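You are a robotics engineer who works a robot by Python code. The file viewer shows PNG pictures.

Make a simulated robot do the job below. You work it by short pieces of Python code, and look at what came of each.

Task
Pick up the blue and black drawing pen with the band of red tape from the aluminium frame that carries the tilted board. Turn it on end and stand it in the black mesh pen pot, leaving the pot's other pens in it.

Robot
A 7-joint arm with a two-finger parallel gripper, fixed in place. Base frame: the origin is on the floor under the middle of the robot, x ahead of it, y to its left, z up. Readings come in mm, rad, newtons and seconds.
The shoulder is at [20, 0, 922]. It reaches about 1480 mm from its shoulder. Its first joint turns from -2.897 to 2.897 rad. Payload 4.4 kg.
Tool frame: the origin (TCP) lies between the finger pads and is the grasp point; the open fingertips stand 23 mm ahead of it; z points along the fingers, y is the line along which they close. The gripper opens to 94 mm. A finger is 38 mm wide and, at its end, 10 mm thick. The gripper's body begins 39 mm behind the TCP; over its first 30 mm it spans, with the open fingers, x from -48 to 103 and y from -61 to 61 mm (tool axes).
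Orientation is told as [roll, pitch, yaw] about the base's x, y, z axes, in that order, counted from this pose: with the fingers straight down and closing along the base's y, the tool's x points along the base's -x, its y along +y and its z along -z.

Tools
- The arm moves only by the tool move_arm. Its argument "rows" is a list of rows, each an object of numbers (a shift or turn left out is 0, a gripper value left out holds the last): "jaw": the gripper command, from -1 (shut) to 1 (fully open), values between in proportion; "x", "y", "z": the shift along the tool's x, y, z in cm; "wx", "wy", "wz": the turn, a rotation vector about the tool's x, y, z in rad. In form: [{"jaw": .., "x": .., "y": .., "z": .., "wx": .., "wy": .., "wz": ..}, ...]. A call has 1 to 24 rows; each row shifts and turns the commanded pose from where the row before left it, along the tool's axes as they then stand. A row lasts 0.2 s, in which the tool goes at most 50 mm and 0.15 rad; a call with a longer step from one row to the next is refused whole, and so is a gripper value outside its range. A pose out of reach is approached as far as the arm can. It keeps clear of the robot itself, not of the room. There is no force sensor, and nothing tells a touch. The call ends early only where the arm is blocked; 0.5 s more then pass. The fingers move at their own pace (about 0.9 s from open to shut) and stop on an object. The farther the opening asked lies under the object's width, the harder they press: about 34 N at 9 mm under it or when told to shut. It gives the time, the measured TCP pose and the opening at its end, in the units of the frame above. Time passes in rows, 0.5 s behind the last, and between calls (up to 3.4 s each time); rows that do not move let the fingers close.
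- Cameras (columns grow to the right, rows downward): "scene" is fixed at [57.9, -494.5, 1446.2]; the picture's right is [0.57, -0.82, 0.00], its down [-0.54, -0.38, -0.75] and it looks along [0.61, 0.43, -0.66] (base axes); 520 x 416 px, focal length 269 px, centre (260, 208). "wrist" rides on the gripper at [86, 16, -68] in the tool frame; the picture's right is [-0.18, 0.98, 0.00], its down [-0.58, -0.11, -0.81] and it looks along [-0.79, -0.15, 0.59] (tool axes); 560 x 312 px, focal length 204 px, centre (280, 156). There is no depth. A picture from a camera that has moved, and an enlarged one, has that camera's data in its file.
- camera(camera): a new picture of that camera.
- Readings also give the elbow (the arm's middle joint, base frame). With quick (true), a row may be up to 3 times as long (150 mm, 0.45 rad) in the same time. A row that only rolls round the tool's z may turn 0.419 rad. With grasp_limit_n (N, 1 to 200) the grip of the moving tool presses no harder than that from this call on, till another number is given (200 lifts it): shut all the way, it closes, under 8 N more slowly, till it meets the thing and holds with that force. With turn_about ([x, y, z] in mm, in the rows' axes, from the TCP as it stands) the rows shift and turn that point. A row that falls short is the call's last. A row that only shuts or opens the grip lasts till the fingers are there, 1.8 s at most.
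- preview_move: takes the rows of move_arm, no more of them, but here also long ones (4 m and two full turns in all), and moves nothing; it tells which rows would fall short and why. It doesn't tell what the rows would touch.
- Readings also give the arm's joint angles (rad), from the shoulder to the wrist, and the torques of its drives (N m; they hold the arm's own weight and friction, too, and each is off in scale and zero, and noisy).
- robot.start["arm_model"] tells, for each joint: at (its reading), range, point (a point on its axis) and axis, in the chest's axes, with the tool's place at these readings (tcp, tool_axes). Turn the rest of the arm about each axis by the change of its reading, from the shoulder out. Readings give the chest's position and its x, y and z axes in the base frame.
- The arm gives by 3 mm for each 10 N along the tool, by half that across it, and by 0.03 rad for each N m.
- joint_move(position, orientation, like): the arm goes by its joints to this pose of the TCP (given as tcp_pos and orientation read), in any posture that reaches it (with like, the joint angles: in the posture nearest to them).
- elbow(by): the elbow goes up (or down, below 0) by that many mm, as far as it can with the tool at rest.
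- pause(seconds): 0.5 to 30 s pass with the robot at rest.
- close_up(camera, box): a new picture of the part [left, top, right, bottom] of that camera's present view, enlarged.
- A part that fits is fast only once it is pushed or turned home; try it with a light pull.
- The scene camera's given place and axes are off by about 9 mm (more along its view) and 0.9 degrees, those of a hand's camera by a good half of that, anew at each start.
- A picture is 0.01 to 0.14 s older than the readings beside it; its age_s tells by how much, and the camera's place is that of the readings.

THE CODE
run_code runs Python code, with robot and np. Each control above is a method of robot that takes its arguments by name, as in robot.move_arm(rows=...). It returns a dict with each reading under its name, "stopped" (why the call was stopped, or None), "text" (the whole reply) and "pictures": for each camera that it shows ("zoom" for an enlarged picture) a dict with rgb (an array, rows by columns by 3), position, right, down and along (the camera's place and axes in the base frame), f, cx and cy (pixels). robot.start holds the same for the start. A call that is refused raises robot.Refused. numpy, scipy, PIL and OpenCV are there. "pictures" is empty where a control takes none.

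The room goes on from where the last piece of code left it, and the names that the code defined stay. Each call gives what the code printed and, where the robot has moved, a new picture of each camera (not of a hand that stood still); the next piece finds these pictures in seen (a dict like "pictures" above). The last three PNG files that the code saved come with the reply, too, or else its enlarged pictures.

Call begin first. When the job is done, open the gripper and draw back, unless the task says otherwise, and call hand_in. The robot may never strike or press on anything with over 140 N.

Request:
begin()

```text
The code runs in /workdir/runs/start0.
time: 0.0
tcp_pos: [556.7, 325.1, 1003.1]
orientation: [-0.003, -0.002, 0.0]
grip_width: 93.8
joint angles: [-0.545, -0.026, 0.323, 2.025, -0.003, 0.819, 0.546]
joint torques: [-0.2, -30.96, -36.28, -21.68, 0.04, -0.01, 0.04]
elbow: [136.4, 69.0, 1567.0]
chest position: [0.2, 0.6, 923.3]
chest axes: [[1.0, -0.0002, 0.0], [0.0002, 1.0, 0.0], [0.0, 0.0, 1.0]]
at 0 s; pictures: scene, wrist
```

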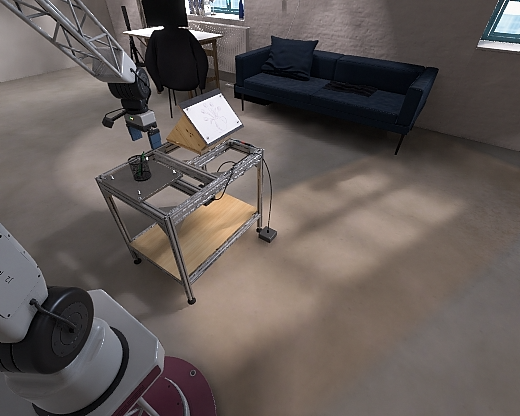

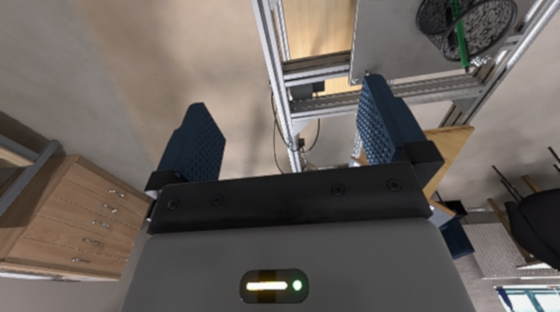

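```python
print(robot.start.keys())
print(robot.start['arm_model'])
for k,v in robot.start['pictures'].items():
    print(k,{a:b for a,b in v.items() if a!='rgb'})
r=robot.close_up(camera='scene',box=[90,80,290,240])
print(r['text'])
r=robot.close_up(camera='scene',box=[190,120,280,192])
r=robot.close_up(camera='scene',box=[100,130,190,202])
```

```text
dict_keys(['stopped', 'text', 'time', 'tcp_pos', 'orientation', 'grip_width', 'joint angles', 'joint torques', 'elbow', 'chest position', 'chest axes', 'pictures', 'arm_model'])
{'at': [-0.54437, -0.02566, 0.32306, 2.02406, -0.00297, 0.81943, 0.54716], 'range': [[-2.86234, 2.86234], [-1.46608, 2.05949], [-0.45379, 1.65806], [0.03491, 2.56563], [-2.86234, 2.86234], [-2.00713, 2.00713], [-3.00197, 3.00197]], 'point': [[20.0, 0.0, -221.9], [20.0, 0.0, 0.0], [12.6, -4.5, 337.9], [137.4, 71.1, 646.7], [290.8, 164.0, 546.3], [556.2, 324.7, 256.8], [556.4, 324.6, 186.8]], 'axis': [[0.0, 0.0, -1.0], [-0.5179, 0.8554, 0.0], [-0.5179, 0.8554, 0.0], [-0.5179, 0.8554, 0.0], [0.6255, 0.3787, -0.6822], [-0.5197, 0.8544, -0.0022], [0.0017, -0.0015, -1.0]], 'slides': [False, False, False, False, False, False, False], 'tcp': [556.5, 324.4, 79.8], 'tool_axes': [[-1.0, 0.0007, -0.0017], [0.0007, 1.0, -0.0015], [0.0017, -0.0015, -1.0]]}
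scene {'position': array([  57.9, -494.5, 1446.2]), 'right': array([ 0.5721, -0.8202,  0.    ]), 'down': array([-0.5437, -0.3793, -0.7487]), 'along': array([ 0.6141,  0.4284, -0.6629]), 'f': 268.9, 'cx': 260.0, 'cy': 208.0, 'age_s': 0.118}
wrist {'position': array([ 470.7,  341.2, 1069.4]), 'right': array([ 0.1852,  0.9827, -0.0012]), 'down': array([ 0.5802, -0.1084,  0.8072]), 'along': array([ 0.7931, -0.1502, -0.5903]), 'f': 203.8, 'cx': 280.0, 'cy': 156.0, 'age_s': 0.113}
2.60 times; it has an f, cx and cy of its own
at 0 s; pictures: 002_zoom.png, 003_zoom.png, 004_zoom.png
```

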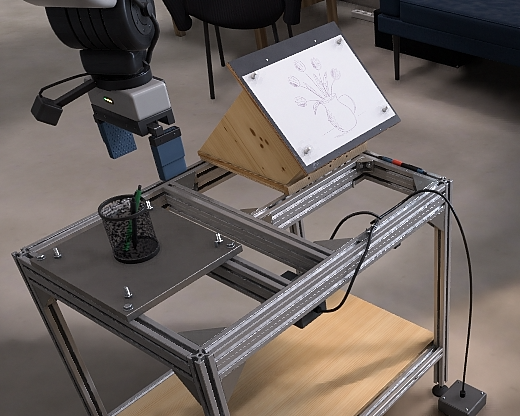

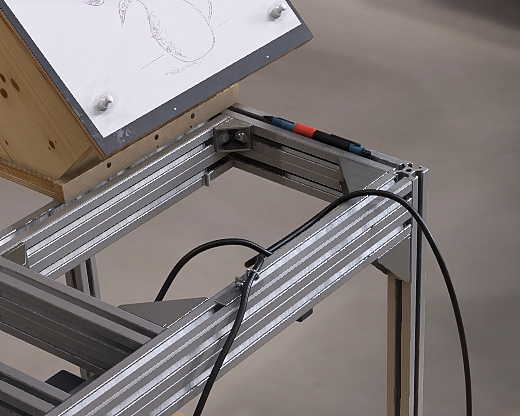

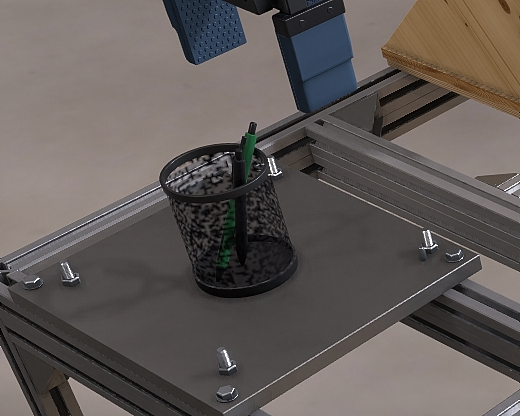

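```python
from scipy.spatial.transform import Rotation as Rot
from PIL import Image
import cv2
R0=np.diag([-1.,1.,-1.])
def Rof(o): return Rot.from_euler('xyz',o).as_matrix()@R0
def oof(R): return Rot.from_matrix(R@R0.T).as_euler('xyz')
def ray(p,u,v):
    d=p['along']+p['right']*(u-p['cx'])/p['f']+p['down']*(v-p['cy'])/p['f']
    return np.array(p['position']),d/np.linalg.norm(d)
def atz(p,u,v,z):
    o,d=ray(p,u,v); return o+d*(z-o[2])/d[2]
def proj(p,X):
    d=np.array(X)-p['position']; w=d@p['along']
    return np.array([p['cx']+p['f']*(d@p['right'])/w,p['cy']+p['f']*(d@p['down'])/w])
def tri(*rays):
    A=np.zeros((3,3));b=np.zeros(3)
    for o,d in rays:
        M=np.eye(3)-np.outer(d,d);A+=M;b+=M@o
    X=np.linalg.solve(A,b)
    return X,[float(np.linalg.norm(np.cross(X-o,d))) for o,d in rays]
np.set_printoptions(precision=3,suppress=True)
S0=robot.start['pictures']['scene'];W0=robot.start['pictures']['wrist']
z1=robot.close_up(camera='wrist',box=[340,0,560,123])['pictures']['zoom']
z2=robot.close_up(camera='scene',box=[220,126,270,166])['pictures']['zoom']
print({a:b for a,b in z1.items() if a!='rgb'},z1['rgb'].shape)
```

```text
{'position': array([ 470.7,  341.2, 1069.4]), 'right': array([ 0.185,  0.983, -0.001]), 'down': array([ 0.58 , -0.108,  0.807]), 'along': array([ 0.793, -0.15 , -0.59 ]), 'f': 517.1, 'cx': -150.2, 'cy': 395.7, 'age_s': 0.113} (312, 560, 3)
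at 0 s; pictures: 005_zoom.png, 006_zoom.png
```

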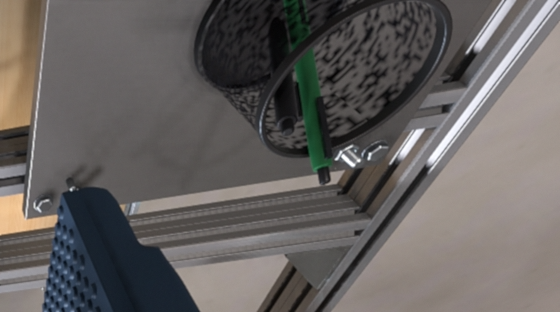

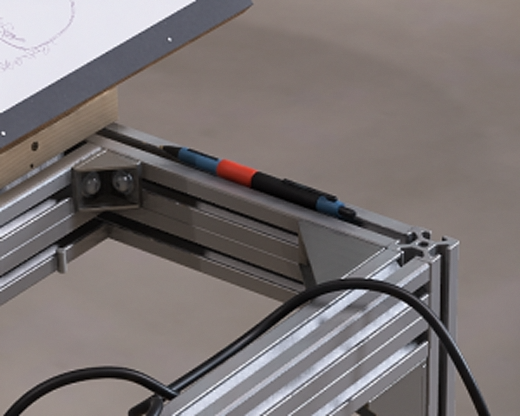

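```python
def s4(u,v): return ray(S0,100+u/5.778,130+v/5.778)
print('green top',tri(s4(252,125),ray(z1,324,180)))
print('plate corner',tri(s4(480,258),ray(z1,27,217)))
print('bolt',tri(s4(454,254),ray(z1,43,205)))
print('pot rim centre',tri(s4(215,172),ray(z1,355,75)))
print('pot base centre',tri(s4(245,265),ray(z1,250,35)))
for z in (780,800,820,840):
    print(z,atz(z2,160,149,z),atz(z2,360,218,z))
```

```text
green top (array([633.666, 528.466, 849.079]), [6.596113201585192, 6.596113201585527])
plate corner (array([741.161, 435.717, 701.992]), [5.3970725398250545, 5.3970725398250945])
bolt (array([723.395, 444.098, 713.142]), [5.941664747804425, 5.9416647478042455])
pot rim centre (array([604.949, 546.258, 815.138]), [8.253733655559579, 8.253733655559488])
pot base centre (array([610.61 , 545.263, 730.399]), [15.757633863117011, 15.757633863117045])
780 [1038.757  346.486  780.   ] [1039.166  223.04   780.   ]
800 [1009.311  321.238  800.   ] [1009.707  201.499  800.   ]
820 [979.865 295.991 820.   ] [980.248 179.958 820.   ]
840 [950.418 270.744 840.   ] [950.79  158.416 840.   ]
at 0 s; pictures: none, as the robot has not moved
```

```python
st=dict(robot.start)
def upd(r):
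    global st
    st=r; return r
def cur(): return np.array(st['tcp_pos'],float),Rof(st['orientation'])
def mkrows(p0,Ra,p1,Rb,step=35.,rstep=0.11,jaw=None,ease=True):
    p0=np.array(p0,float);p1=np.array(p1,float)
    rv=Rot.from_matrix(Ra.T@Rb).as_rotvec()
    n=max(1,int(np.ceil(max(np.linalg.norm(p1-p0)/step,np.linalg.norm(rv)/rstep))))
    w=np.ones(n)
    if ease and n>=2: w=np.r_[0.5,np.ones(n-1),0.5]
    s=np.r_[0,np.cumsum(w)/w.sum()]
    rows=[]
    for a,b in zip(s[:-1],s[1:]):
        Rk=Ra@Rot.from_rotvec(rv*a).as_matrix()
        d=Rk.T@((p1-p0)*(b-a))/10; ww=rv*(b-a)
        row=dict(x=float(d[0]),y=float(d[1]),z=float(d[2]),wx=float(ww[0]),wy=float(ww[1]),wz=float(ww[2]))
        if jaw is not None: row['jaw']=jaw
        rows.append(row)
    return rows
def show(r=None):
    r=r or st
    print('tcp',np.array(r['tcp_pos']),'ori',np.array(r['orientation']),'w',r['grip_width'],'stopped',r['stopped'])
    print('  q',np.array(r['joint angles']),'tau',np.array(r['joint torques']),'elbow',r['elbow'])
def goto(p,R=None,step=35.,rstep=0.11,jaw=None,**kw):
    p0,Ra=cur()
    if R is None: R=Ra
    rows=mkrows(p0,Ra,p,R,step,rstep,jaw)
    for i in range(0,len(rows),24):
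        r=upd(robot.move_arm(rows=rows[i:i+24],**kw))
        if r['stopped']: break
    show(r); return r
def prev(p,R):
    p0,Ra=cur()
    return robot.preview_move(rows=mkrows(p0,Ra,p,R,200,0.3,ease=False))['text']
Rg=Rof([0,0,np.pi/2])
print(Rg)
print(prev([1120,260,960],Rg))
r=goto([900,260,1003],Rof([0,0,np.pi/4]))
```

```text
[[-0. -1.  0.]
 [-1.  0.  0.]
 [ 0.  0. -1.]]
every row is in reach
tcp [ 899.8  258.9 1000.3] ori [ 0.003 -0.005  0.79 ] w 93.8 stopped None
  q [-0.284  0.386  0.25   1.513  0.007  0.99  -0.508] tau [ -0.82 -56.13 -46.44 -24.54   0.03   0.     0.01] elbow [371.9, 102.8, 1475.0]
at 3 s; pictures: scene, wrist
```

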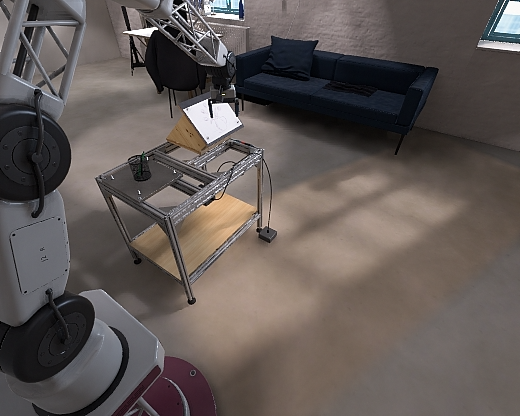

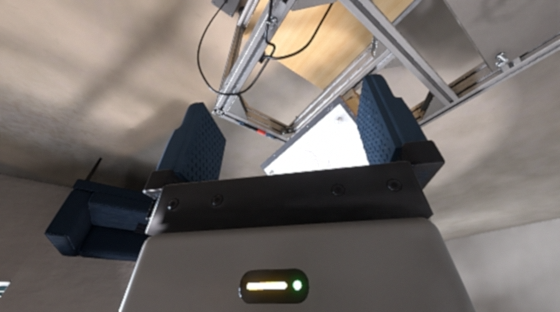

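```python
za=robot.close_up(camera='wrist',box=[200,85,320,152])['pictures']['zoom']
r=goto([1120,290,900],Rg)
zb=robot.close_up(camera='wrist',box=[180,20,400,143])['pictures']['zoom']
```

```text
tcp [1121.   288.6  900.1] ori [ 0.001 -0.001  1.565] w 93.8 stopped None
  q [-0.255  0.82   0.161  1.035  0.     1.129 -1.309] tau [ -0.45 -74.58 -53.1  -25.55  -0.12  -0.05   0.  ] elbow [557.0, 140.8, 1303.3]
at 5 s; pictures: scene, wrist, 010_zoom.png, 012_zoom.png
```

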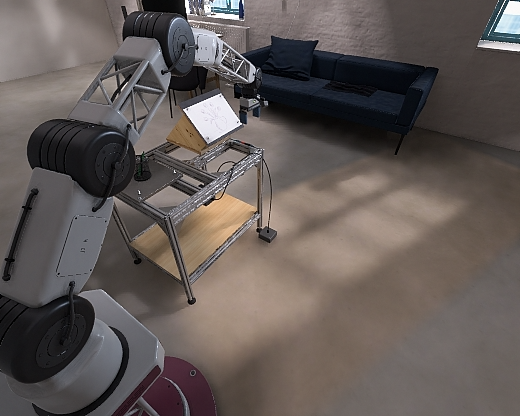

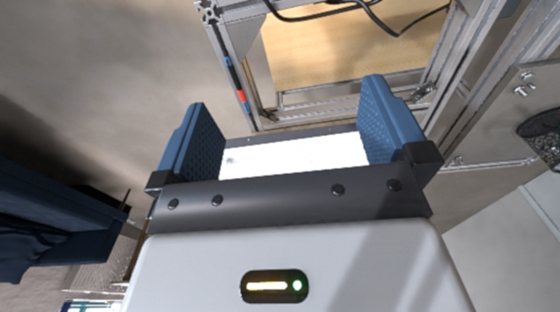

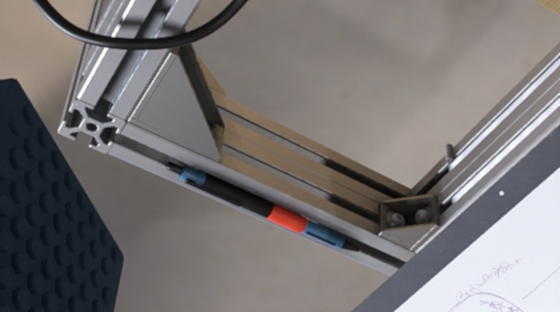

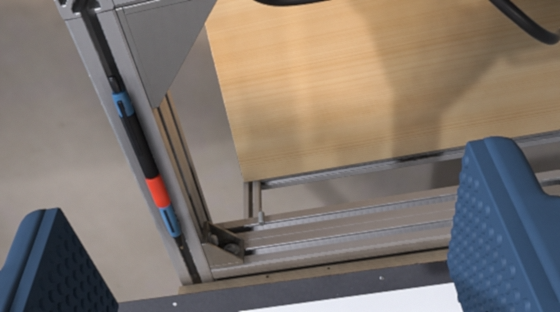

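```python
Wb=seen['wrist']
print('click end',tri(ray(za,167,165),ray(zb,113,77)))
print('blue/black',tri(ray(za,205,180),ray(zb,127,116)))
print('tape ctr',tri(ray(za,288,220),ray(zb,158,192)))
print('blue end',tri(ray(za,344,242),ray(zb,176,236)))
print('tip',tri(ray(za,362,249),ray(zb,183,252)))
print('board dot',tri(ray(za,502,193),ray(zb,174,304)))
print('post ctr',tri(ray(za,91,127),ray(Wb,209,12)))
print('tape w scene',tri(ray(za,288,220),ray(zb,158,192),ray(z2,236,173)))
zc=robot.close_up(camera='wrist',box=[170,40,310,140])['pictures']['zoom']
zd=robot.close_up(camera='wrist',box=[160,0,260,56])['pictures']['zoom']
```

```text
click end (array([1211.412,  329.867,  672.601]), [0.44820847584058787, 0.4482084758405768])
blue/black (array([1213.865,  354.915,  668.899]), [0.7680299067126587, 0.7680299067125518])
tape ctr (array([1213.802,  411.041,  671.051]), [0.11104297975501652, 0.11104297975486299])
blue end (array([1214.643,  453.003,  668.549]), [0.8266359084852886, 0.826635908485328])
tip (array([1212.894,  466.236,  670.817]), [2.0972454067984283, 2.0972454067983497])
board dot (array([1285.808,  666.928,  501.037]), [36.61905177573537, 36.6190517757353])
post ctr (array([1212.438,  283.564,  667.987]), [0.2688841979239575, 0.2688841979239478])
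tape w scene (array([1210.613,  418.409,  669.432]), [8.094126840573026, 6.835488753059682, 14.659695460679425])
at 5 s; pictures: 014_zoom.png, 015_zoom.png
```

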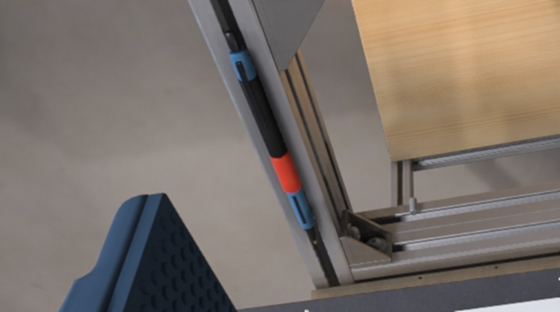

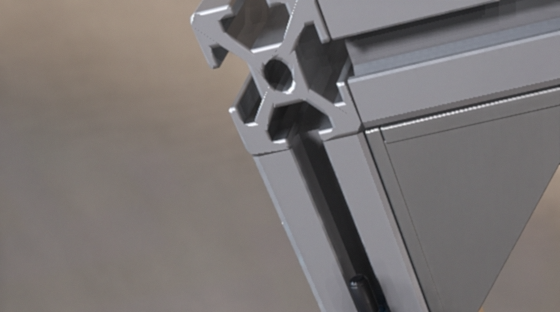

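```python
views=[]
def grab(box=None):
    p=robot.camera(camera='wrist')['pictures']['wrist'] if box is None else robot.close_up(camera='wrist',box=box)['pictures']['zoom']
    p=dict(p); p['tcp'],p['R']=cur(); views.append(p); return p
def boxat(X,w=120):
    p=robot.camera(camera='wrist')['pictures']['wrist']
    u,v=proj(p,X); h=w*312/560
    l=float(np.clip(u-w/2,0,560-w)); t=float(np.clip(v-h/2,0,312-h))
    return [int(round(l)),int(round(t)),int(round(l+w)),int(round(t+h))]
r=goto([1213,330,790],Rg)
ze=grab([190,20,390,190])
zs=robot.close_up(camera='scene',box=[200,90,300,170])['pictures']['zoom']
```

```text
tcp [1214.3  330.3  791.3] ori [-0.002  0.009  1.574] w 93.8 stopped None
  q [-0.272  1.122  0.086  0.724 -0.009  1.211 -1.299] tau [ -0.25 -84.09 -56.27 -26.37  -0.04   0.01   0.09] elbow [634.9, 173.3, 1144.2]
at 7 s; pictures: scene, wrist, 017_zoom.png, 018_zoom.png
```

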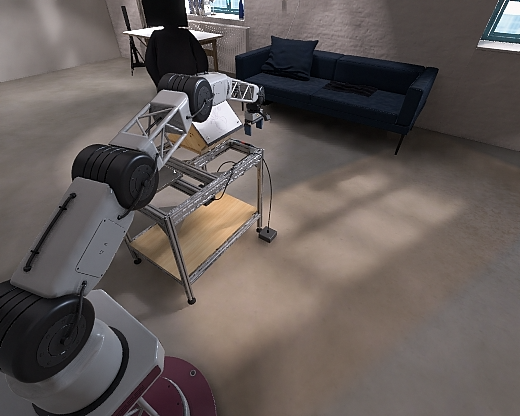

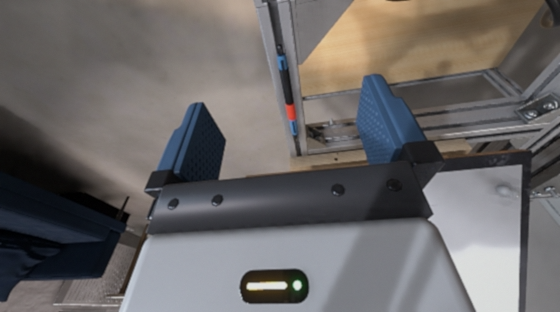

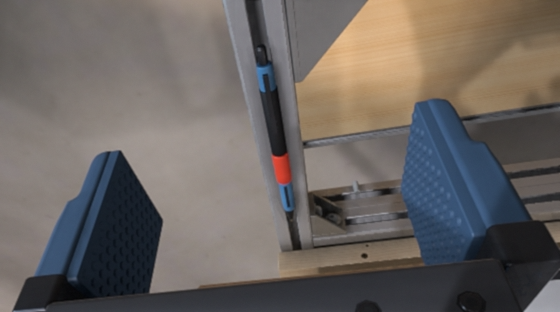

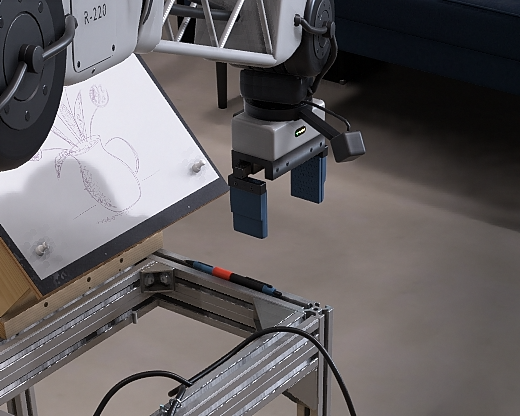

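```python
zf=grab([195,35,385,145])
r=upd(robot.move_arm(rows=[dict(jaw=-1)])); show()
zg=grab([220,60,380,200])
```

```text
tcp [1214.2  330.3  791.5] ori [-0.004  0.007  1.574] w 0.1 stopped None
  q [-0.272  1.121  0.087  0.726 -0.009  1.21  -1.299] tau [ -0.01 -83.14 -56.32 -26.52   0.02   0.03  -0.04] elbow [634.0, 171.7, 1142.6]
at 8 s; pictures: scene, wrist, 020_zoom.png, 022_zoom.png
```

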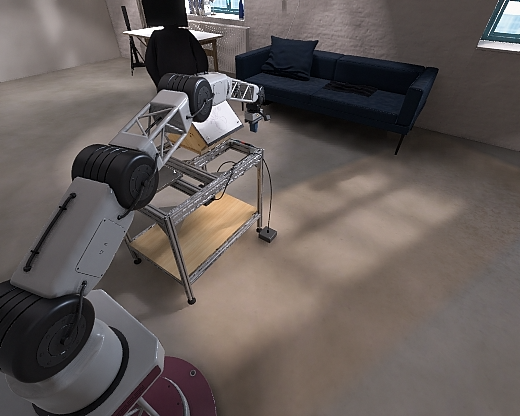

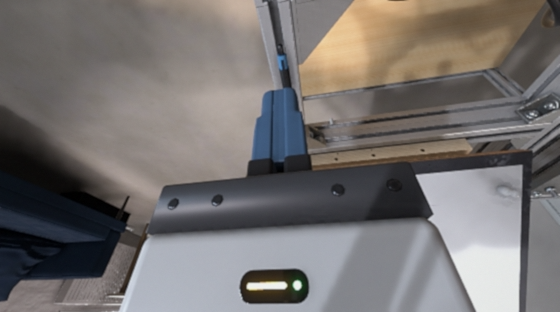

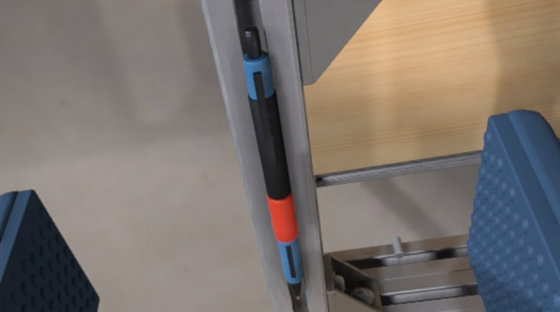

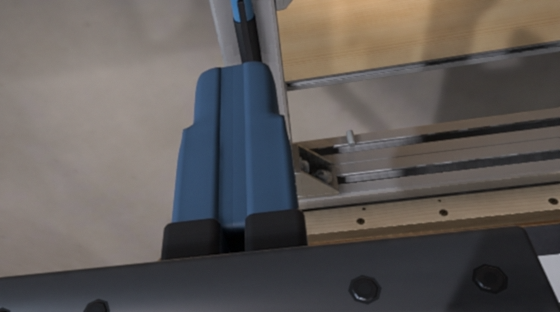

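```python
def T2B(p,x): return p['tcp']+p['R']@np.array(x,float)
def overlay(p,pts,name,scale=2,lines=()):
    im=cv2.resize(p['rgb'],None,fx=scale,fy=scale,interpolation=cv2.INTER_CUBIC)
    for X in pts:
        u,v=proj(p,X)*scale
        cv2.circle(im,(int(round(u)),int(round(v))),3,(255,255,0),-1)
    for L in lines:
        P=np.array([proj(p,X)*scale for X in L]).round().astype(np.int32)
        cv2.polylines(im,[P],False,(0,255,0),1,cv2.LINE_AA)
    Image.fromarray(im).save(name)
overlay(zg,[T2B(zg,x) for x in [(19,0,23),(19,10,23),(19,-10,23),(19,0,0),(19,0,-23)]],'o1.png')
overlay(ze,[T2B(ze,(sx*19,sy*46.9,z)) for sx in(1,-1) for sy in (1,-1) for z in (23,0)],'o2.png')
print('click end',tri(ray(za,167,165),ray(zb,113,77),ray(zf,251,28)))
print('blue/black',tri(ray(za,205,180),ray(zb,127,116),ray(zf,261,97)))
print('tape ctr',tri(ray(za,288,220),ray(zb,158,192),ray(zf,283,220)))
print('blue end',tri(ray(za,344,242),ray(zb,176,236),ray(zf,293,282)))
for z in (666,670,674): print(z,atz(zf,251,28,z),atz(zf,257,58,z),atz(zf,261,97,z),atz(zf,283,220,z),atz(zf,293,282,z),atz(zf,298,303,z))
print('width',atz(zf,250,110,670)-atz(zf,276,106,670),'rail',atz(zf,215,60,667)-atz(zf,299,50,667))
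```

```text
click end (array([1212.207,  330.611,  671.833]), [0.9217361203348069, 0.3616634224584975, 0.9358663771129636])
blue/black (array([1213.542,  355.106,  669.696]), [1.266064050515664, 0.35640026076676806, 1.0031495021855643])
tape ctr (array([1213.576,  411.018,  671.674]), [0.43556773436511514, 0.2502181487718219, 0.6272889631793751])
blue end (array([1214.457,  452.924,  669.153]), [1.1364312202111668, 0.5381834601758341, 0.6108907626567773])
666 [1213.117  334.185  666.   ] [1212.916  344.238  666.   ] [1213.972  358.389  666.   ] [1214.221  416.809  666.   ] [1214.924  457.218  666.   ] [1214.385  473.465  666.   ]
670 [1212.772  332.379  670.   ] [1212.576  342.226  670.   ] [1213.609  356.087  670.   ] [1213.854  413.309  670.   ] [1214.542  452.89   670.   ] [1214.014  468.804  670.   ]
674 [1212.427  330.573  674.   ] [1212.235  340.214  674.   ] [1213.247  353.785  674.   ] [1213.486  409.809  674.   ] [1214.16   448.561  674.   ] [1213.643  464.142  674.   ]
width [ 9.405 -0.161  0.   ] rail [28.395 -1.813  0.   ]
at 8 s; pictures: o1.png, o2.png
```

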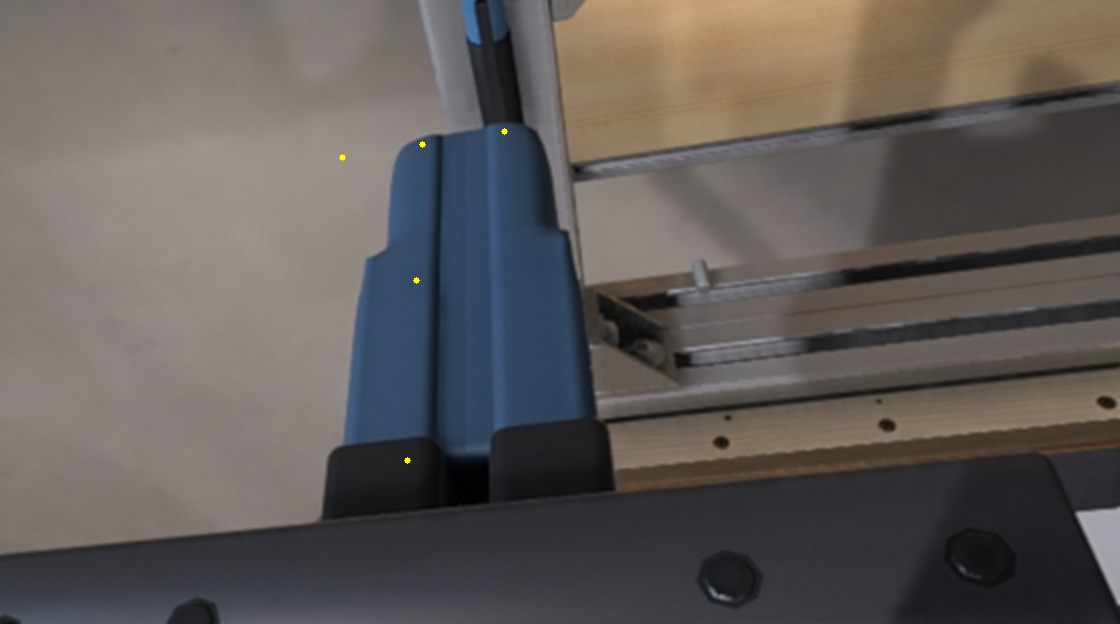

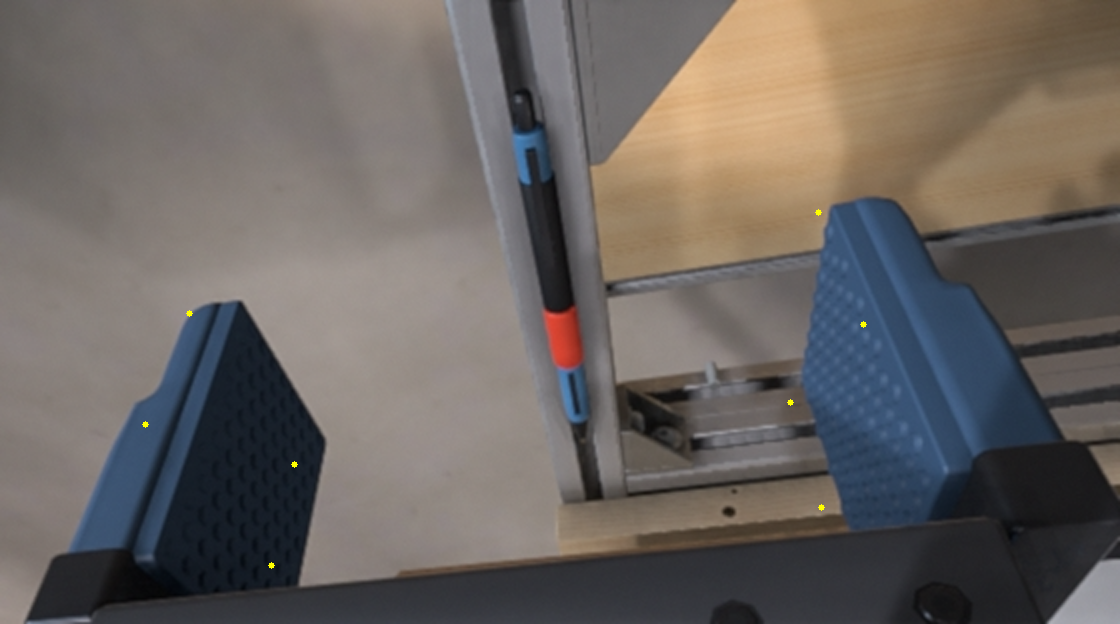

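```python
zgc=grab([250,75,310,109])
r=upd(robot.move_arm(rows=[dict(jaw=1)])); show()
zl=grab([130,92,290,182])
zr=grab([300,65,490,171])
```

```text
tcp [1214.2  330.3  791.6] ori [-0.004  0.007  1.574] w 93.5 stopped None
  q [-0.272  1.121  0.087  0.726 -0.009  1.21  -1.299] tau [ -0.7  -83.43 -56.69 -26.13   0.01  -0.14   0.06] elbow [634.0, 171.7, 1142.6]
at 9 s; pictures: scene, wrist, 024_zoom.png, 026_zoom.png, 027_zoom.png
```

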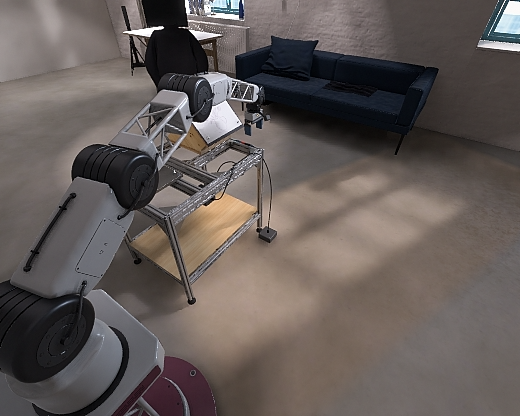

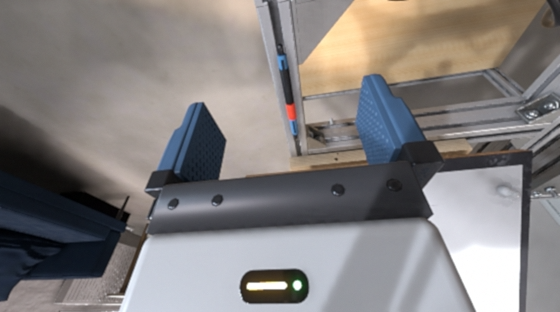

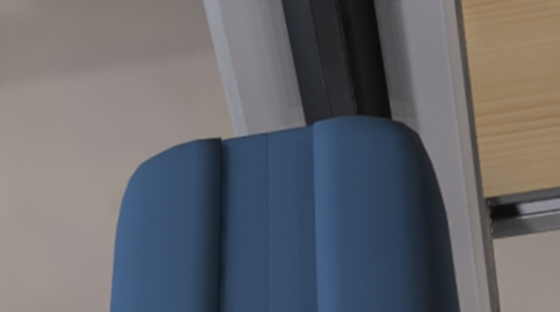

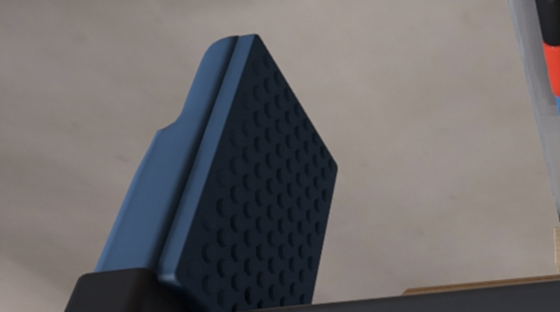

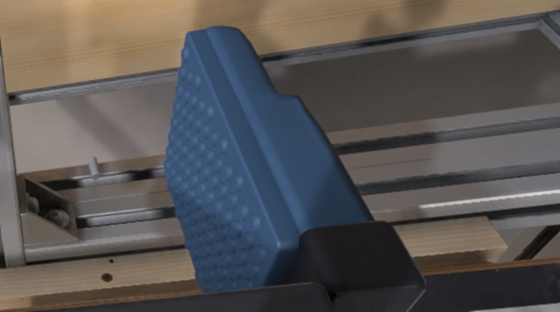

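```python
from scipy.optimize import least_squares
def camR(p): return np.array([p['right'],p['down'],p['along']]).T
Cn=zl['R'].T@(zl['position']-zl['tcp']); Rn=zl['R'].T@camR(zl)
print(Cn,Rn)
def fix(p,d):
    # d: mount shift (tool axes) and turn (tool axes)
    Rt=camR(p)@Rn.T
    q=dict(p); q['position']=p['position']+Rt@d[:3]
    Rc=Rt@Rot.from_rotvec(d[3:6]).as_matrix()@Rn
    q['right'],q['down'],q['along']=Rc.T
    return q
def tview(p):
    q=dict(p); q['position']=Cn; q['right'],q['down'],q['along']=Rn.T; return q
fobs=[(zgc,(1,0,0),(268,132)),(zl,(1,-1,0),(259,34)),(zl,(-1,-1,0),(338,167)),(zl,(1,-1,1),(174,280)),(zr,(1,1,0),(187,32)),(zr,(-1,1,0),(165,172)),(zr,(1,1,1),(280,250))]
tracks={'click':[(za,167,165),(zb,113,77),(zf,251,28)],'bb':[(za,205,180),(zb,127,116),(zf,261,97)],'tape':[(za,288,220),(zb,158,192),(zf,283,220)],'be':[(za,344,242),(zb,176,236),(zf,293,282)],'post':[(za,91,127),(zd,278,75)]}
def res(x):
    d=x[:6]; hw,zt,zr_=x[6:9]; out=list(d[:3]/3.0)+list(d[3:]/0.006)+[(hw-19)/0.7,(zt-23)/0.5,(zr_+23)/3]
    for p,(sx,sy,k),uv in fobs:
        e=proj(fix(tview(p),d),(sx*hw,sy*46.8,zr_ if k else zt))-uv
        out+=list(e/p['f']*204/0.5)
    for k,T in tracks.items():
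        X,_=tri(*[ray(fix(p,d),u,v) for p,u,v in T])
        for p,u,v in T: out+=list((proj(fix(p,d),X)-(u,v))/p['f']*204/1.0)
    return np.array(out)
s=least_squares(res,np.r_[np.zeros(6),19,23,-23],x_scale=[1,1,1,.002,.002,.002,1,1,1]); print(s.x,s.cost); print(s.fun)
print(np.sqrt(np.diag(np.linalg.inv(s.jac.T@s.jac))))
D=s.x[:6]
for k,T in tracks.items(): print(k,tri(*[ray(fix(p,D),u,v) for p,u,v in T]))
```

```text
[ 84.628  17.993 -69.282] [[-0.185 -0.582 -0.792]
 [ 0.983 -0.112 -0.148]
 [-0.003 -0.806  0.592]]
[  5.067  -4.719  -7.24   -0.001  -0.007  -0.005  18.367  23.322 -27.272] 10.844605704898877
[ 1.689 -1.573 -2.413 -0.105 -1.23  -0.786 -0.905  0.645 -1.424  0.294
  0.226 -1.377 -0.481  0.013 -0.11   0.471  0.369  0.424  0.164 -0.277
  0.254 -0.15  -0.254  0.186  0.155 -0.301 -0.37   0.214 -0.366  0.186
  0.323  0.121 -0.493 -0.184 -0.46   0.002  0.083  0.107 -0.064 -0.116
 -0.146  0.102  0.313  0.135 -0.404 -0.084 -0.17   0.178  0.173 -0.16
 -0.697]
[0.343 0.386 0.649 0.002 0.003 0.003 0.198 0.487 0.579]
click (array([1216.66 ,  328.58 ,  678.015]), [0.6927094270718797, 0.5492880017382891, 0.3393965108983982])
bb (array([1217.931,  353.364,  675.918]), [1.0515808040295653, 0.7068549788658499, 0.42131044418144675])
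tape (array([1217.752,  409.885,  678.142]), [0.25751969364102345, 0.2185690623969745, 0.20129920510684604])
be (array([1218.448,  452.228,  675.874]), [0.9996863670083492, 0.7894946899169801, 0.26225521863723583])
post (array([1216.588,  282.108,  674.952]), [0.6786880626863021, 0.6786880626864717])
at 9 s; pictures: none, as the robot has not moved
```

```python
r=goto([1100,280,980],Rg)
r=goto([700,400,980],Rof([0,0,np.pi/2]))
r=goto([620,480,940],Rof([0,0,np.pi/2]))
pa=grab([170,0,410,134])
```

```text
tcp [1097.2  278.7  980.4] ori [-0.001 -0.001  1.573] w 93.5 stopped None
  q [-0.255  0.724  0.164  1.073  0.     1.178 -1.319] tau [ -0.47 -71.44 -53.18 -26.47   0.07   0.     0.03] elbow [524.0, 130.5, 1348.5]
tcp [704.8 403.7 982.3] ori [ 0.001 -0.008  1.564] w 93.5 stopped None
  q [-0.531  0.216  0.305  1.742  0.009  0.876 -1.038] tau [  0.46 -46.08 -42.47 -22.68   0.07  -0.01   0.04] elbow [266.8, 144.6, 1520.8]
tcp [616.4 479.  939. ] ori [0.002 0.003 1.568] w 93.5 stopped None
  q [-0.677  0.199  0.347  1.796  0.     0.803 -0.892] tau [ -0.2  -44.29 -41.31 -21.31   0.03  -0.09   0.03] elbow [245.0, 175.1, 1516.9]
at 16 s; pictures: scene, wrist, 032_zoom.png
```

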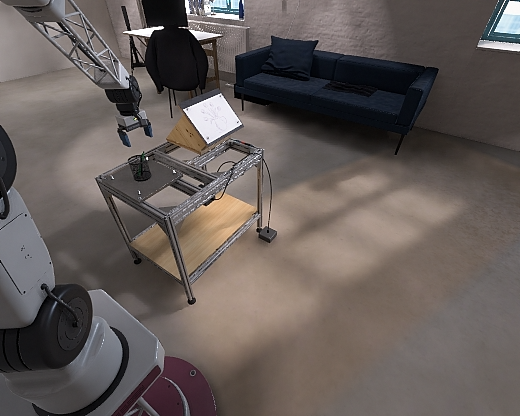

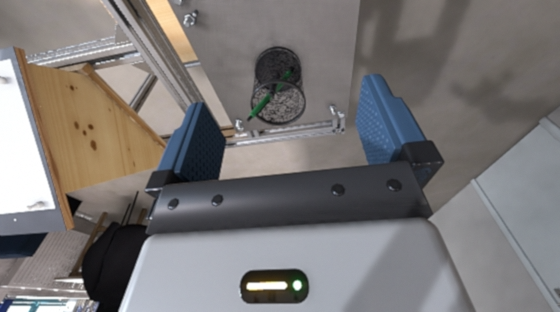

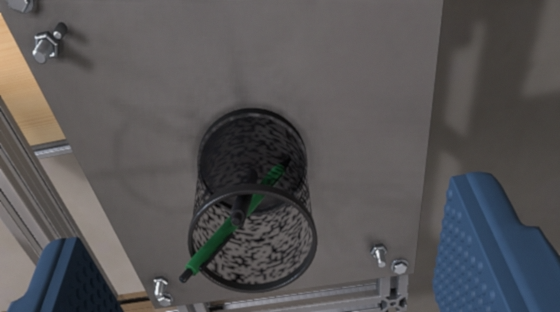

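```python
pa2=grab([195,40,355,130])
r=goto([640,580,940],Rof([0.35,0,np.pi/2]) if False else Rot.from_rotvec([-0.4,0,0]).as_matrix()@Rg)
pb=grab(boxat([625,560,760],190))
```

```text
tcp [641.5 578.7 939.3] ori [-0.004  0.403  1.573] w 93.5 stopped None
  q [-0.806  0.405  0.286  1.573 -0.3    1.19  -0.609] tau [  0.14 -56.73 -46.12 -22.2   -0.27   0.19   0.07] elbow [285.3, 279.8, 1461.7]
at 17 s; pictures: scene, wrist, 034_zoom.png, 037_zoom.png
```

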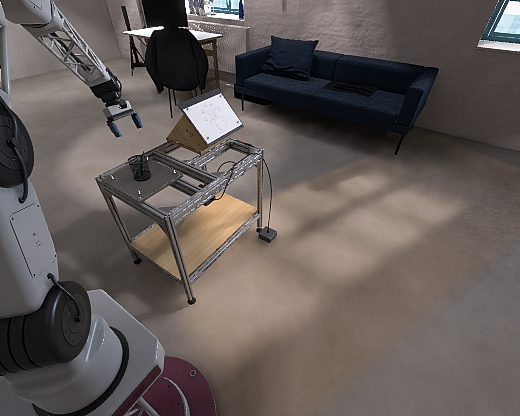

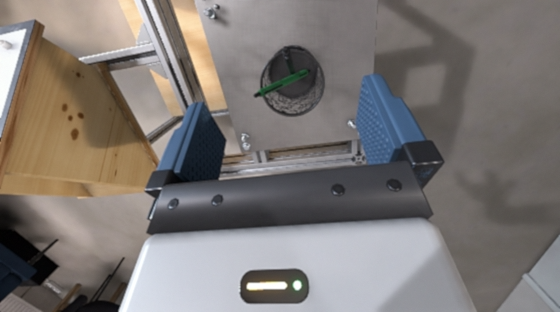

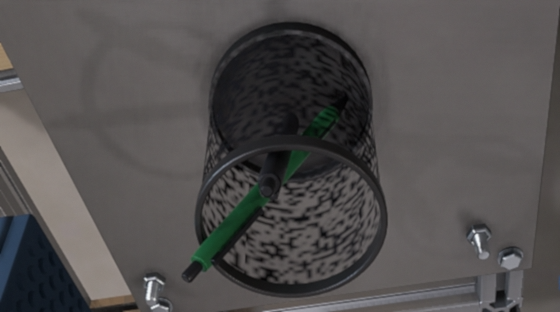

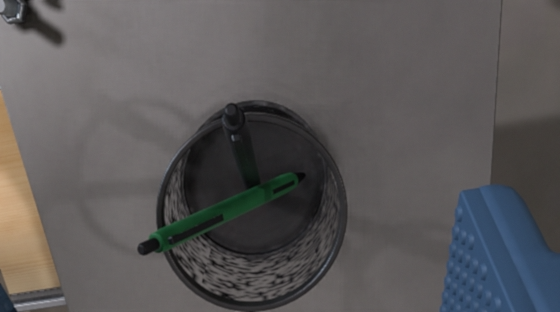

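```python
pb2=grab([225,38,355,122])
F=lambda p: fix(p,D)
print('green top',tri(ray(F(pa2),187,277),ray(F(pb),142,249),ray(F(z1),324,182)))
print('green tip',tri(ray(F(pa2),345,98),ray(F(pb),304,175)))
print('black top',tri(ray(F(pa2),268,190),ray(F(pb),231,110),ray(F(z1),287,123)))
rim=[(pa2,[(198,215),(384,215),(290,143),(290,291),(225,166),(358,166),(225,268),(357,268)]),(pb,[(160,215),(344,212),(252,116),(252,307)]),(z1,[(262,122),(446,30),(300,154)])]
def rr(x):
    o=[]
    for p,P in rim:
        for u,v in P:
            X=atz(F(p),u,v,x[2]); o.append(np.hypot(*(X[:2]-x[:2]))-x[3])
    return o
s=least_squares(rr,[620,550,790,42]); print(s.x,np.array(s.fun)); POT=s.x
t=np.linspace(0,2*np.pi,60)
circ=lambda c,z,r:[(c[0]+r*np.cos(a),c[1]+r*np.sin(a),z) for a in t]
overlay(F(pa2),[],'o1.png',lines=[circ(POT,POT[2],POT[3]),circ(POT,POT[2]-100,POT[3]-3)])
overlay(F(pb2),[],'o2.png',lines=[circ(POT,POT[2],POT[3]),circ(POT,POT[2]-100,POT[3]-3)])
```

```text
green top (array([688.013, 582.853, 797.184]), [2.4605453027182107, 0.6137810365084632, 2.3707332456662336])
green tip (array([615.849, 581.284, 691.025]), [0.2230673608525461, 0.22306736085242734])
black top (array([642.858, 539.062, 804.666]), [3.6860288549836193, 1.8433422043240473, 3.2056298773096588])
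[642.935 581.634 777.842  39.136] [-0.138  0.566 -0.715  1.336 -1.11  -0.235  0.311  0.67   0.722 -0.294
  0.29   0.312  2.663 -2.155 -2.223]
at 17 s; pictures: o1.png, o2.png
```

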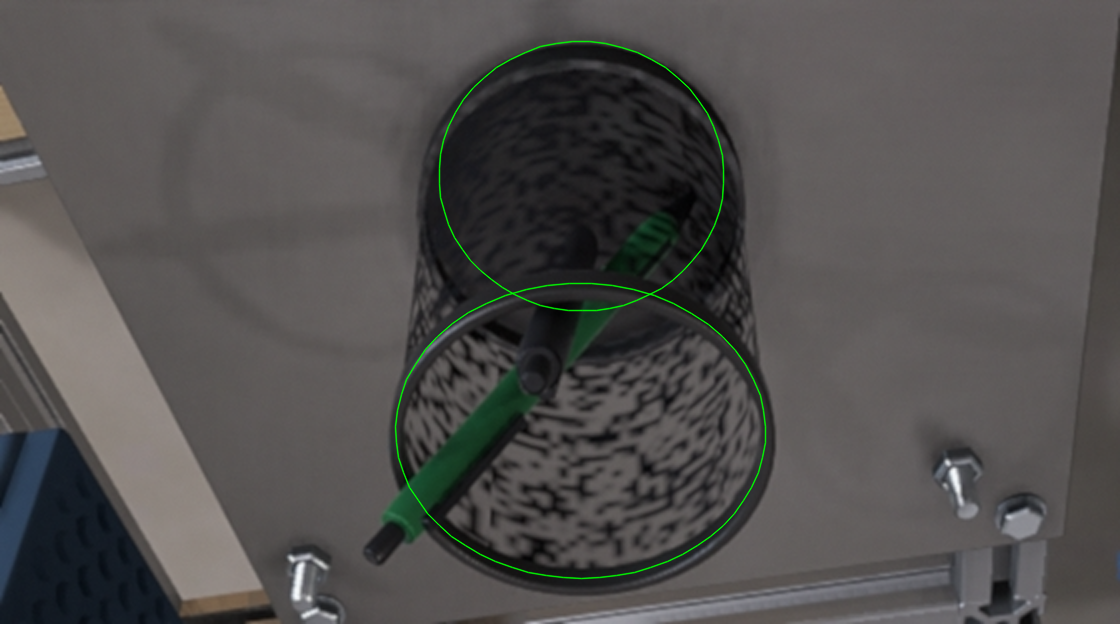

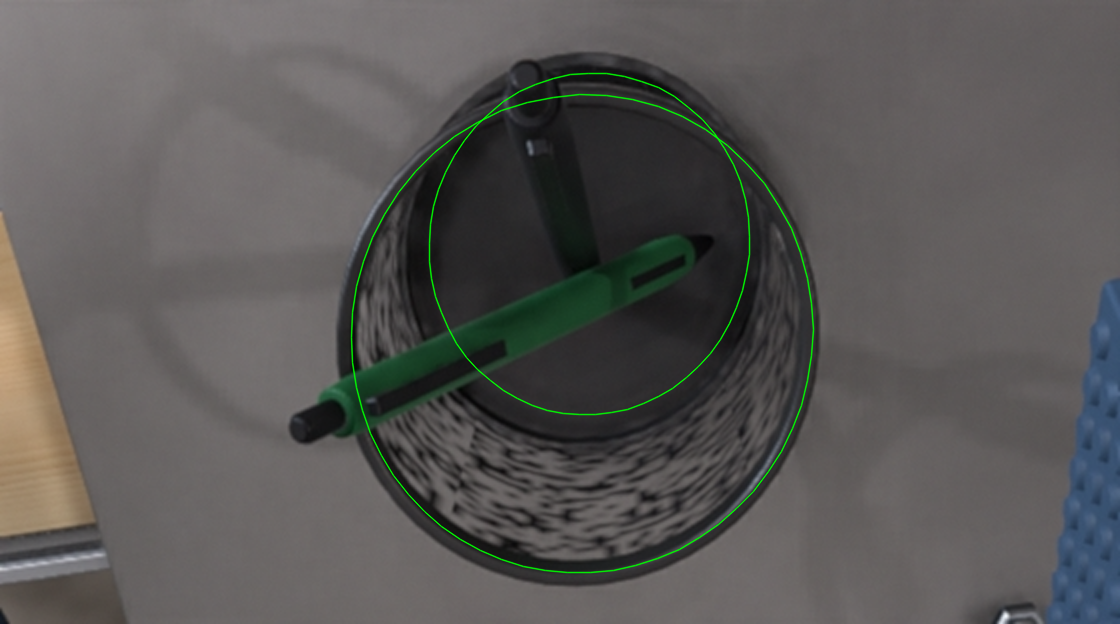

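```python
AM=robot.start['arm_model']
def fk(q):
    T=np.eye(4); pts=[]
    for a,pt,q0,qi in zip(AM['axis'],AM['point'],AM['at'],q):
        a=np.array(a)/np.linalg.norm(a); pt=np.array(pt)
        pts.append(T[:3,:3]@pt+T[:3,3]+[0.2,0.6,923.3])
        Ti=np.eye(4); Ti[:3,:3]=Rot.from_rotvec(a*(qi-q0)).as_matrix(); Ti[:3,3]=pt-Ti[:3,:3]@pt
        T=T@Ti
    return T[:3,:3]@AM['tcp']+T[:3,3]+[0.2,0.6,923.3],T[:3,:3]@np.array(AM['tool_axes']).T,pts
print(fk(st['joint angles'])[0],st['tcp_pos'])
def ik(p,R,q0):
    def f(q):
        a,b,_=fk(q); return np.r_[(a-p)/1.,Rot.from_matrix(b@R.T).as_rotvec()*300,(q-q0)*0.3]
    s=least_squares(f,q0); return s.x
def Rlevel(phi,dip=0.,roll=0.):
    z=np.array([np.cos(phi)*np.cos(dip),np.sin(phi)*np.cos(dip),-np.sin(dip)]); y=np.array([np.sin(phi),-np.cos(phi),0]); x=np.cross(y,z)
    return np.array([x,y,z]).T@Rot.from_rotvec([0,0,roll]).as_matrix()
for ph in (-90,-60,-45,-20,0):
    R=Rlevel(np.radians(ph)); p=np.array([638,602,810])-19*R[:,2]
    q=ik(p,R,np.array(st['joint angles'])); print(ph,R[:,0],q,fk(q)[2][5])
    print('  ',prev(p+[0,0,130],R))
```

```text
[642.329 578.732 939.279] [641.5, 578.7, 939.3]
-90 [0. 0. 1.] [-0.912  0.834  0.267  1.351 -0.788  2.098 -0.468] [637.894 798.    809.965]
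   would fall short: row 4 (row 4: joint 6 at its end (1 is at the shoulder); short by 7.0 mm and 0.192 rad; no clear posture reaches the last pose from here; it does with the tool turned by [0.262, 0.0, 0.0] rad about the base axes)
-60 [0. 0. 1.] [-0.978  0.719  0.34   1.491 -1.186  1.818 -0.543] [539.905 771.687 809.96 ]
   every row is in reach
-45 [0. 0. 1.] [-0.996  0.65   0.389  1.566 -1.389  1.678 -0.526] [499.33  740.517 809.962]
   every row is in reach
-20 [0. 0. 1.] [-0.995  0.529  0.485  1.682 -1.776  1.474 -0.436] [453.784 668.939 809.968]
   every row is in reach
0 [0. 0. 1.] [-0.959  0.442  0.557  1.758 -2.148  1.354 -0.319] [441.999 601.903 809.975]
   every row is in reach
at 17 s; pictures: scene, wrist
```

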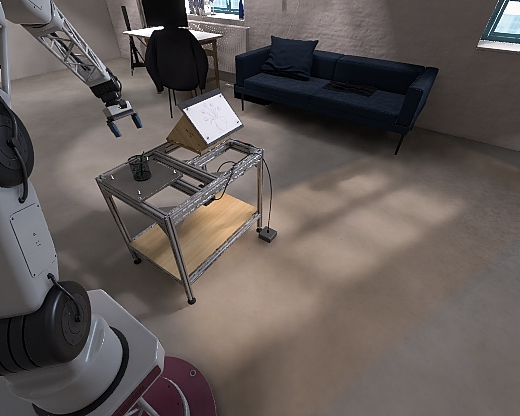

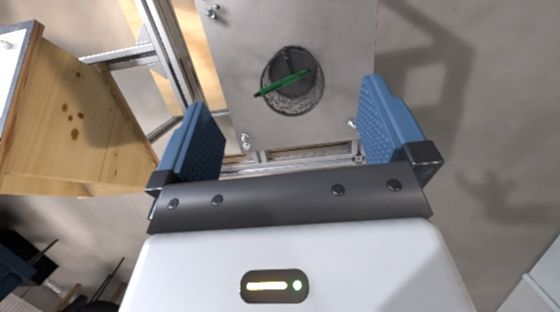

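```python
r=goto([700,380,990],Rg)
r=goto([1120,280,970],Rg)
r=goto([1217.5,345,790],Rg,step=30)
r=goto([1217.5,354,740],Rg,step=15,jaw=-0.4)
g1=grab([200,30,380,150])
zs=robot.close_up(camera='scene',box=[215,105,285,161])['pictures']['zoom']
```

```text
tcp [697.5 380.5 989.4] ori [0.009 0.    1.577] w 93.5 stopped None
  q [-0.51   0.182  0.325  1.758  0.005  0.885 -1.068] tau [ -0.91 -44.27 -41.51 -22.84   0.04   0.03   0.01] elbow [252.9, 131.8, 1527.4]
tcp [1117.7  275.8  972.4] ori [-0.005  0.     1.567] w 93.5 stopped None
  q [-0.246  0.766  0.152  1.026  0.     1.192 -1.321] tau [ -1.07 -73.46 -53.08 -26.16  -0.05   0.02   0.06] elbow [537.1, 128.9, 1328.5]
tcp [1219.3  344.5  790.5] ori [-0.002  0.     1.567] w 93.5 stopped None
  q [-0.279  1.145  0.089  0.677 -0.002  1.23  -1.288] tau [  0.61 -84.06 -56.41 -26.17   0.03  -0.03  -0.05] elbow [636.2, 179.6, 1127.8]
tcp [1218.3  355.1  740.7] ori [-0.002  0.     1.567] w 28.0 stopped None
  q [-0.288  1.183  0.099  0.66  -0.002  1.196 -1.279] tau [ -0.27 -85.86 -56.99 -26.45   0.02  -0.11   0.01] elbow [641.1, 184.1, 1099.2]
at 26 s; pictures: scene, wrist, 050_zoom.png, 051_zoom.png
```

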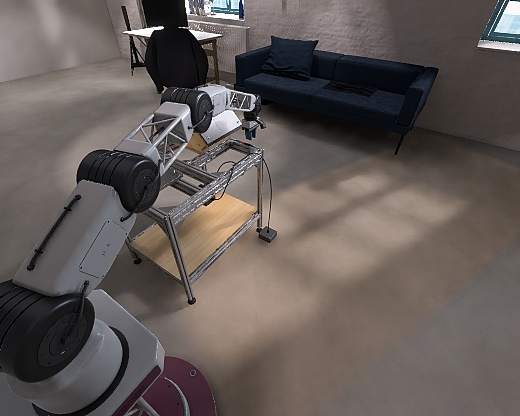

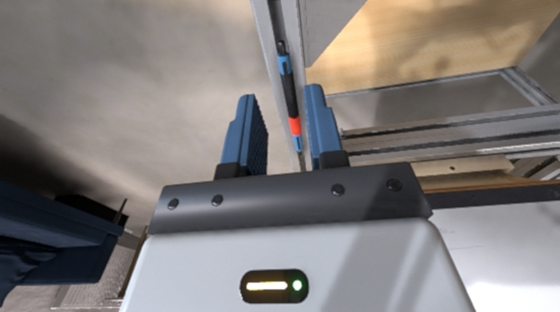

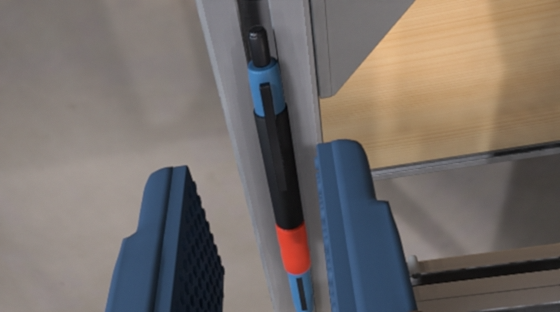

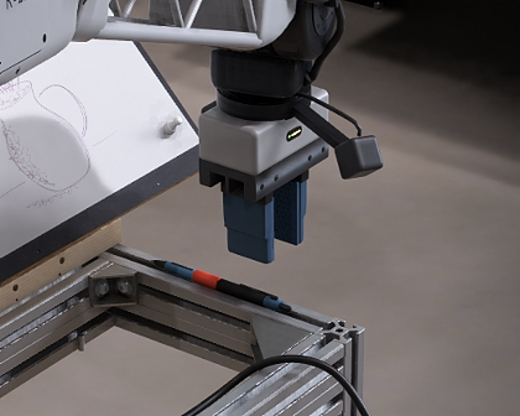

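```python
print('click end',tri(ray(F(zf),251,28),ray(F(g1),257,28),ray(F(za),167,165),ray(F(zb),113,77)))
print('clip top',tri(ray(F(zf),257,73),ray(F(g1),266,85)))
print('gusset',tri(ray(F(zf),312,83),ray(F(g1),331,96),ray(F(zb),160,106),ray(F(za),219,160)))
g1b=grab([250,30,330,100])
r=goto([1262,354,740],Rg,step=20)
g2=grab(boxat([1217,365,676],130))
r=goto([1177,354,745],Rg,step=20)
g3=grab(boxat([1217,365,676],130))
```

```text
click end (array([1216.717,  328.339,  677.778]), [0.5695150104970771, 0.937779412166424, 0.3927649070614256, 0.8461883100449212])
clip top (array([1221.257,  369.416,  630.017]), [0.526988748522477, 0.5269887485228268])
gusset (array([1198.914,  352.554,  673.602]), [0.7911699505815841, 1.144015238008782, 1.851193747178218, 0.7890582591007447])
tcp [1262.5  353.9  739.6] ori [ 0.003 -0.009  1.576] w 28.0 stopped None
  q [-0.278  1.377 -0.01   0.428  0.007  1.347 -1.302] tau [ -0.52 -87.44 -57.05 -26.3    0.01  -0.13   0.03] elbow [668.5, 182.0, 1008.4]
tcp [1174.8  353.3  745.1] ori [0.005 0.007 1.576] w 28.0 stopped None
  q [-0.298  1.087  0.103  0.85  -0.005  1.108 -1.278] tau [ -0.69 -82.2  -55.87 -25.53   0.12   0.     0.  ] elbow [622.5, 185.0, 1159.8]
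at 29 s; pictures: scene, wrist, 053_zoom.png, 056_zoom.png, 059_zoom.png
```

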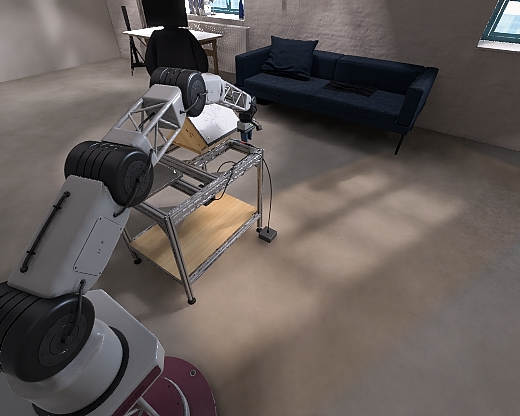

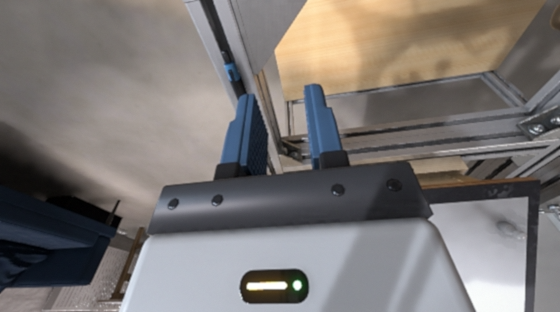

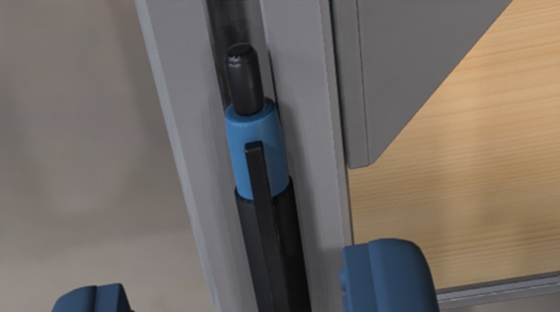

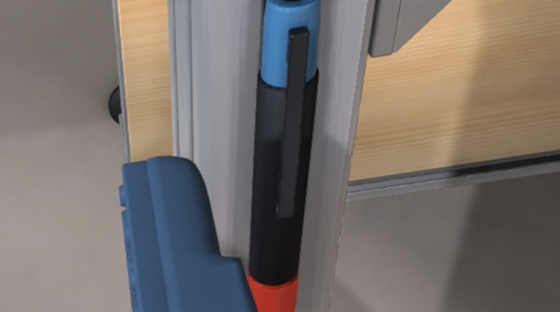

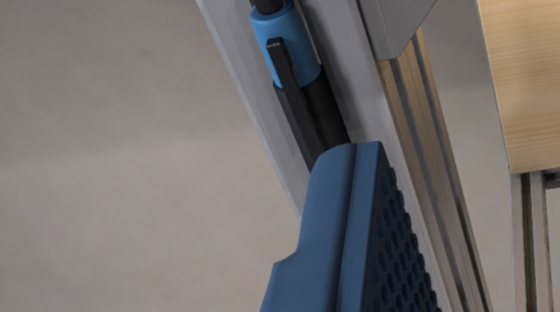

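```python
print('clip top',tri(ray(F(g1b),254,146),ray(F(g2),299,30),ray(F(g3),274,42)))
print('gusset',tri(ray(F(g1b),369,166),ray(F(g2),393,52),ray(F(g3),398,57)))
print('axis at blue/black',tri(ray(F(g1b),263,184),ray(F(g2),289,73),ray(F(g3),297,74)))
for z in (673,675,677):
    print(z,'pen w',atz(F(g1b),236,190,z),atz(F(g1b),291,180,z),'slot',atz(F(g1b),208,10,z),atz(F(g1b),260,5,z))
    print('  pen',atz(F(g1),258,30,z),atz(F(g1),263,66,z),atz(F(g1),270,112,z),atz(F(g1),292,232,z),atz(F(g1),300,290,z))
```

```text
clip top (array([1217.57 ,  344.306,  674.094]), [0.1425900648974592, 0.14289157677766423, 0.01079902471613086])
gusset (array([1198.621,  356.738,  664.816]), [0.3726778038672461, 0.18800269567891517, 0.18952976196725022])
axis at blue/black (array([1217.543,  354.34 ,  669.165]), [0.050662971848527326, 0.22793829277959896, 0.27019293086792595])
673 pen w [1222.009  352.307  673.   ] [1212.468  352.195  673.   ] slot [1220.811  323.354  673.   ] [1213.224  324.077  673.   ]
  pen [1216.913  330.003  673.   ] [1217.24  339.58  673.  ] [1217.537  353.526  673.   ] [1217.222  402.755  673.   ] [1218.093  436.399  673.   ]
675 pen w [1221.783  351.086  675.   ] [1212.376  350.975  675.   ] slot [1220.602  322.537  675.   ] [1213.121  323.25   675.   ]
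  pen [1216.759  329.093  675.   ] [1217.081  338.537  675.   ] [1217.374  352.288  675.   ] [1217.064  400.83   675.   ] [1217.923  434.004  675.   ]
677 pen w [1221.558  349.865  677.   ] [1212.284  349.756  677.   ] slot [1220.394  321.72   677.   ] [1213.019  322.423  677.   ]
  pen [1216.605  328.183  677.   ] [1216.922  337.493  677.   ] [1217.211  351.049  677.   ] [1216.905  398.904  677.   ] [1217.752  431.609  677.   ]
at 29 s; pictures: none, as the robot has not moved
```

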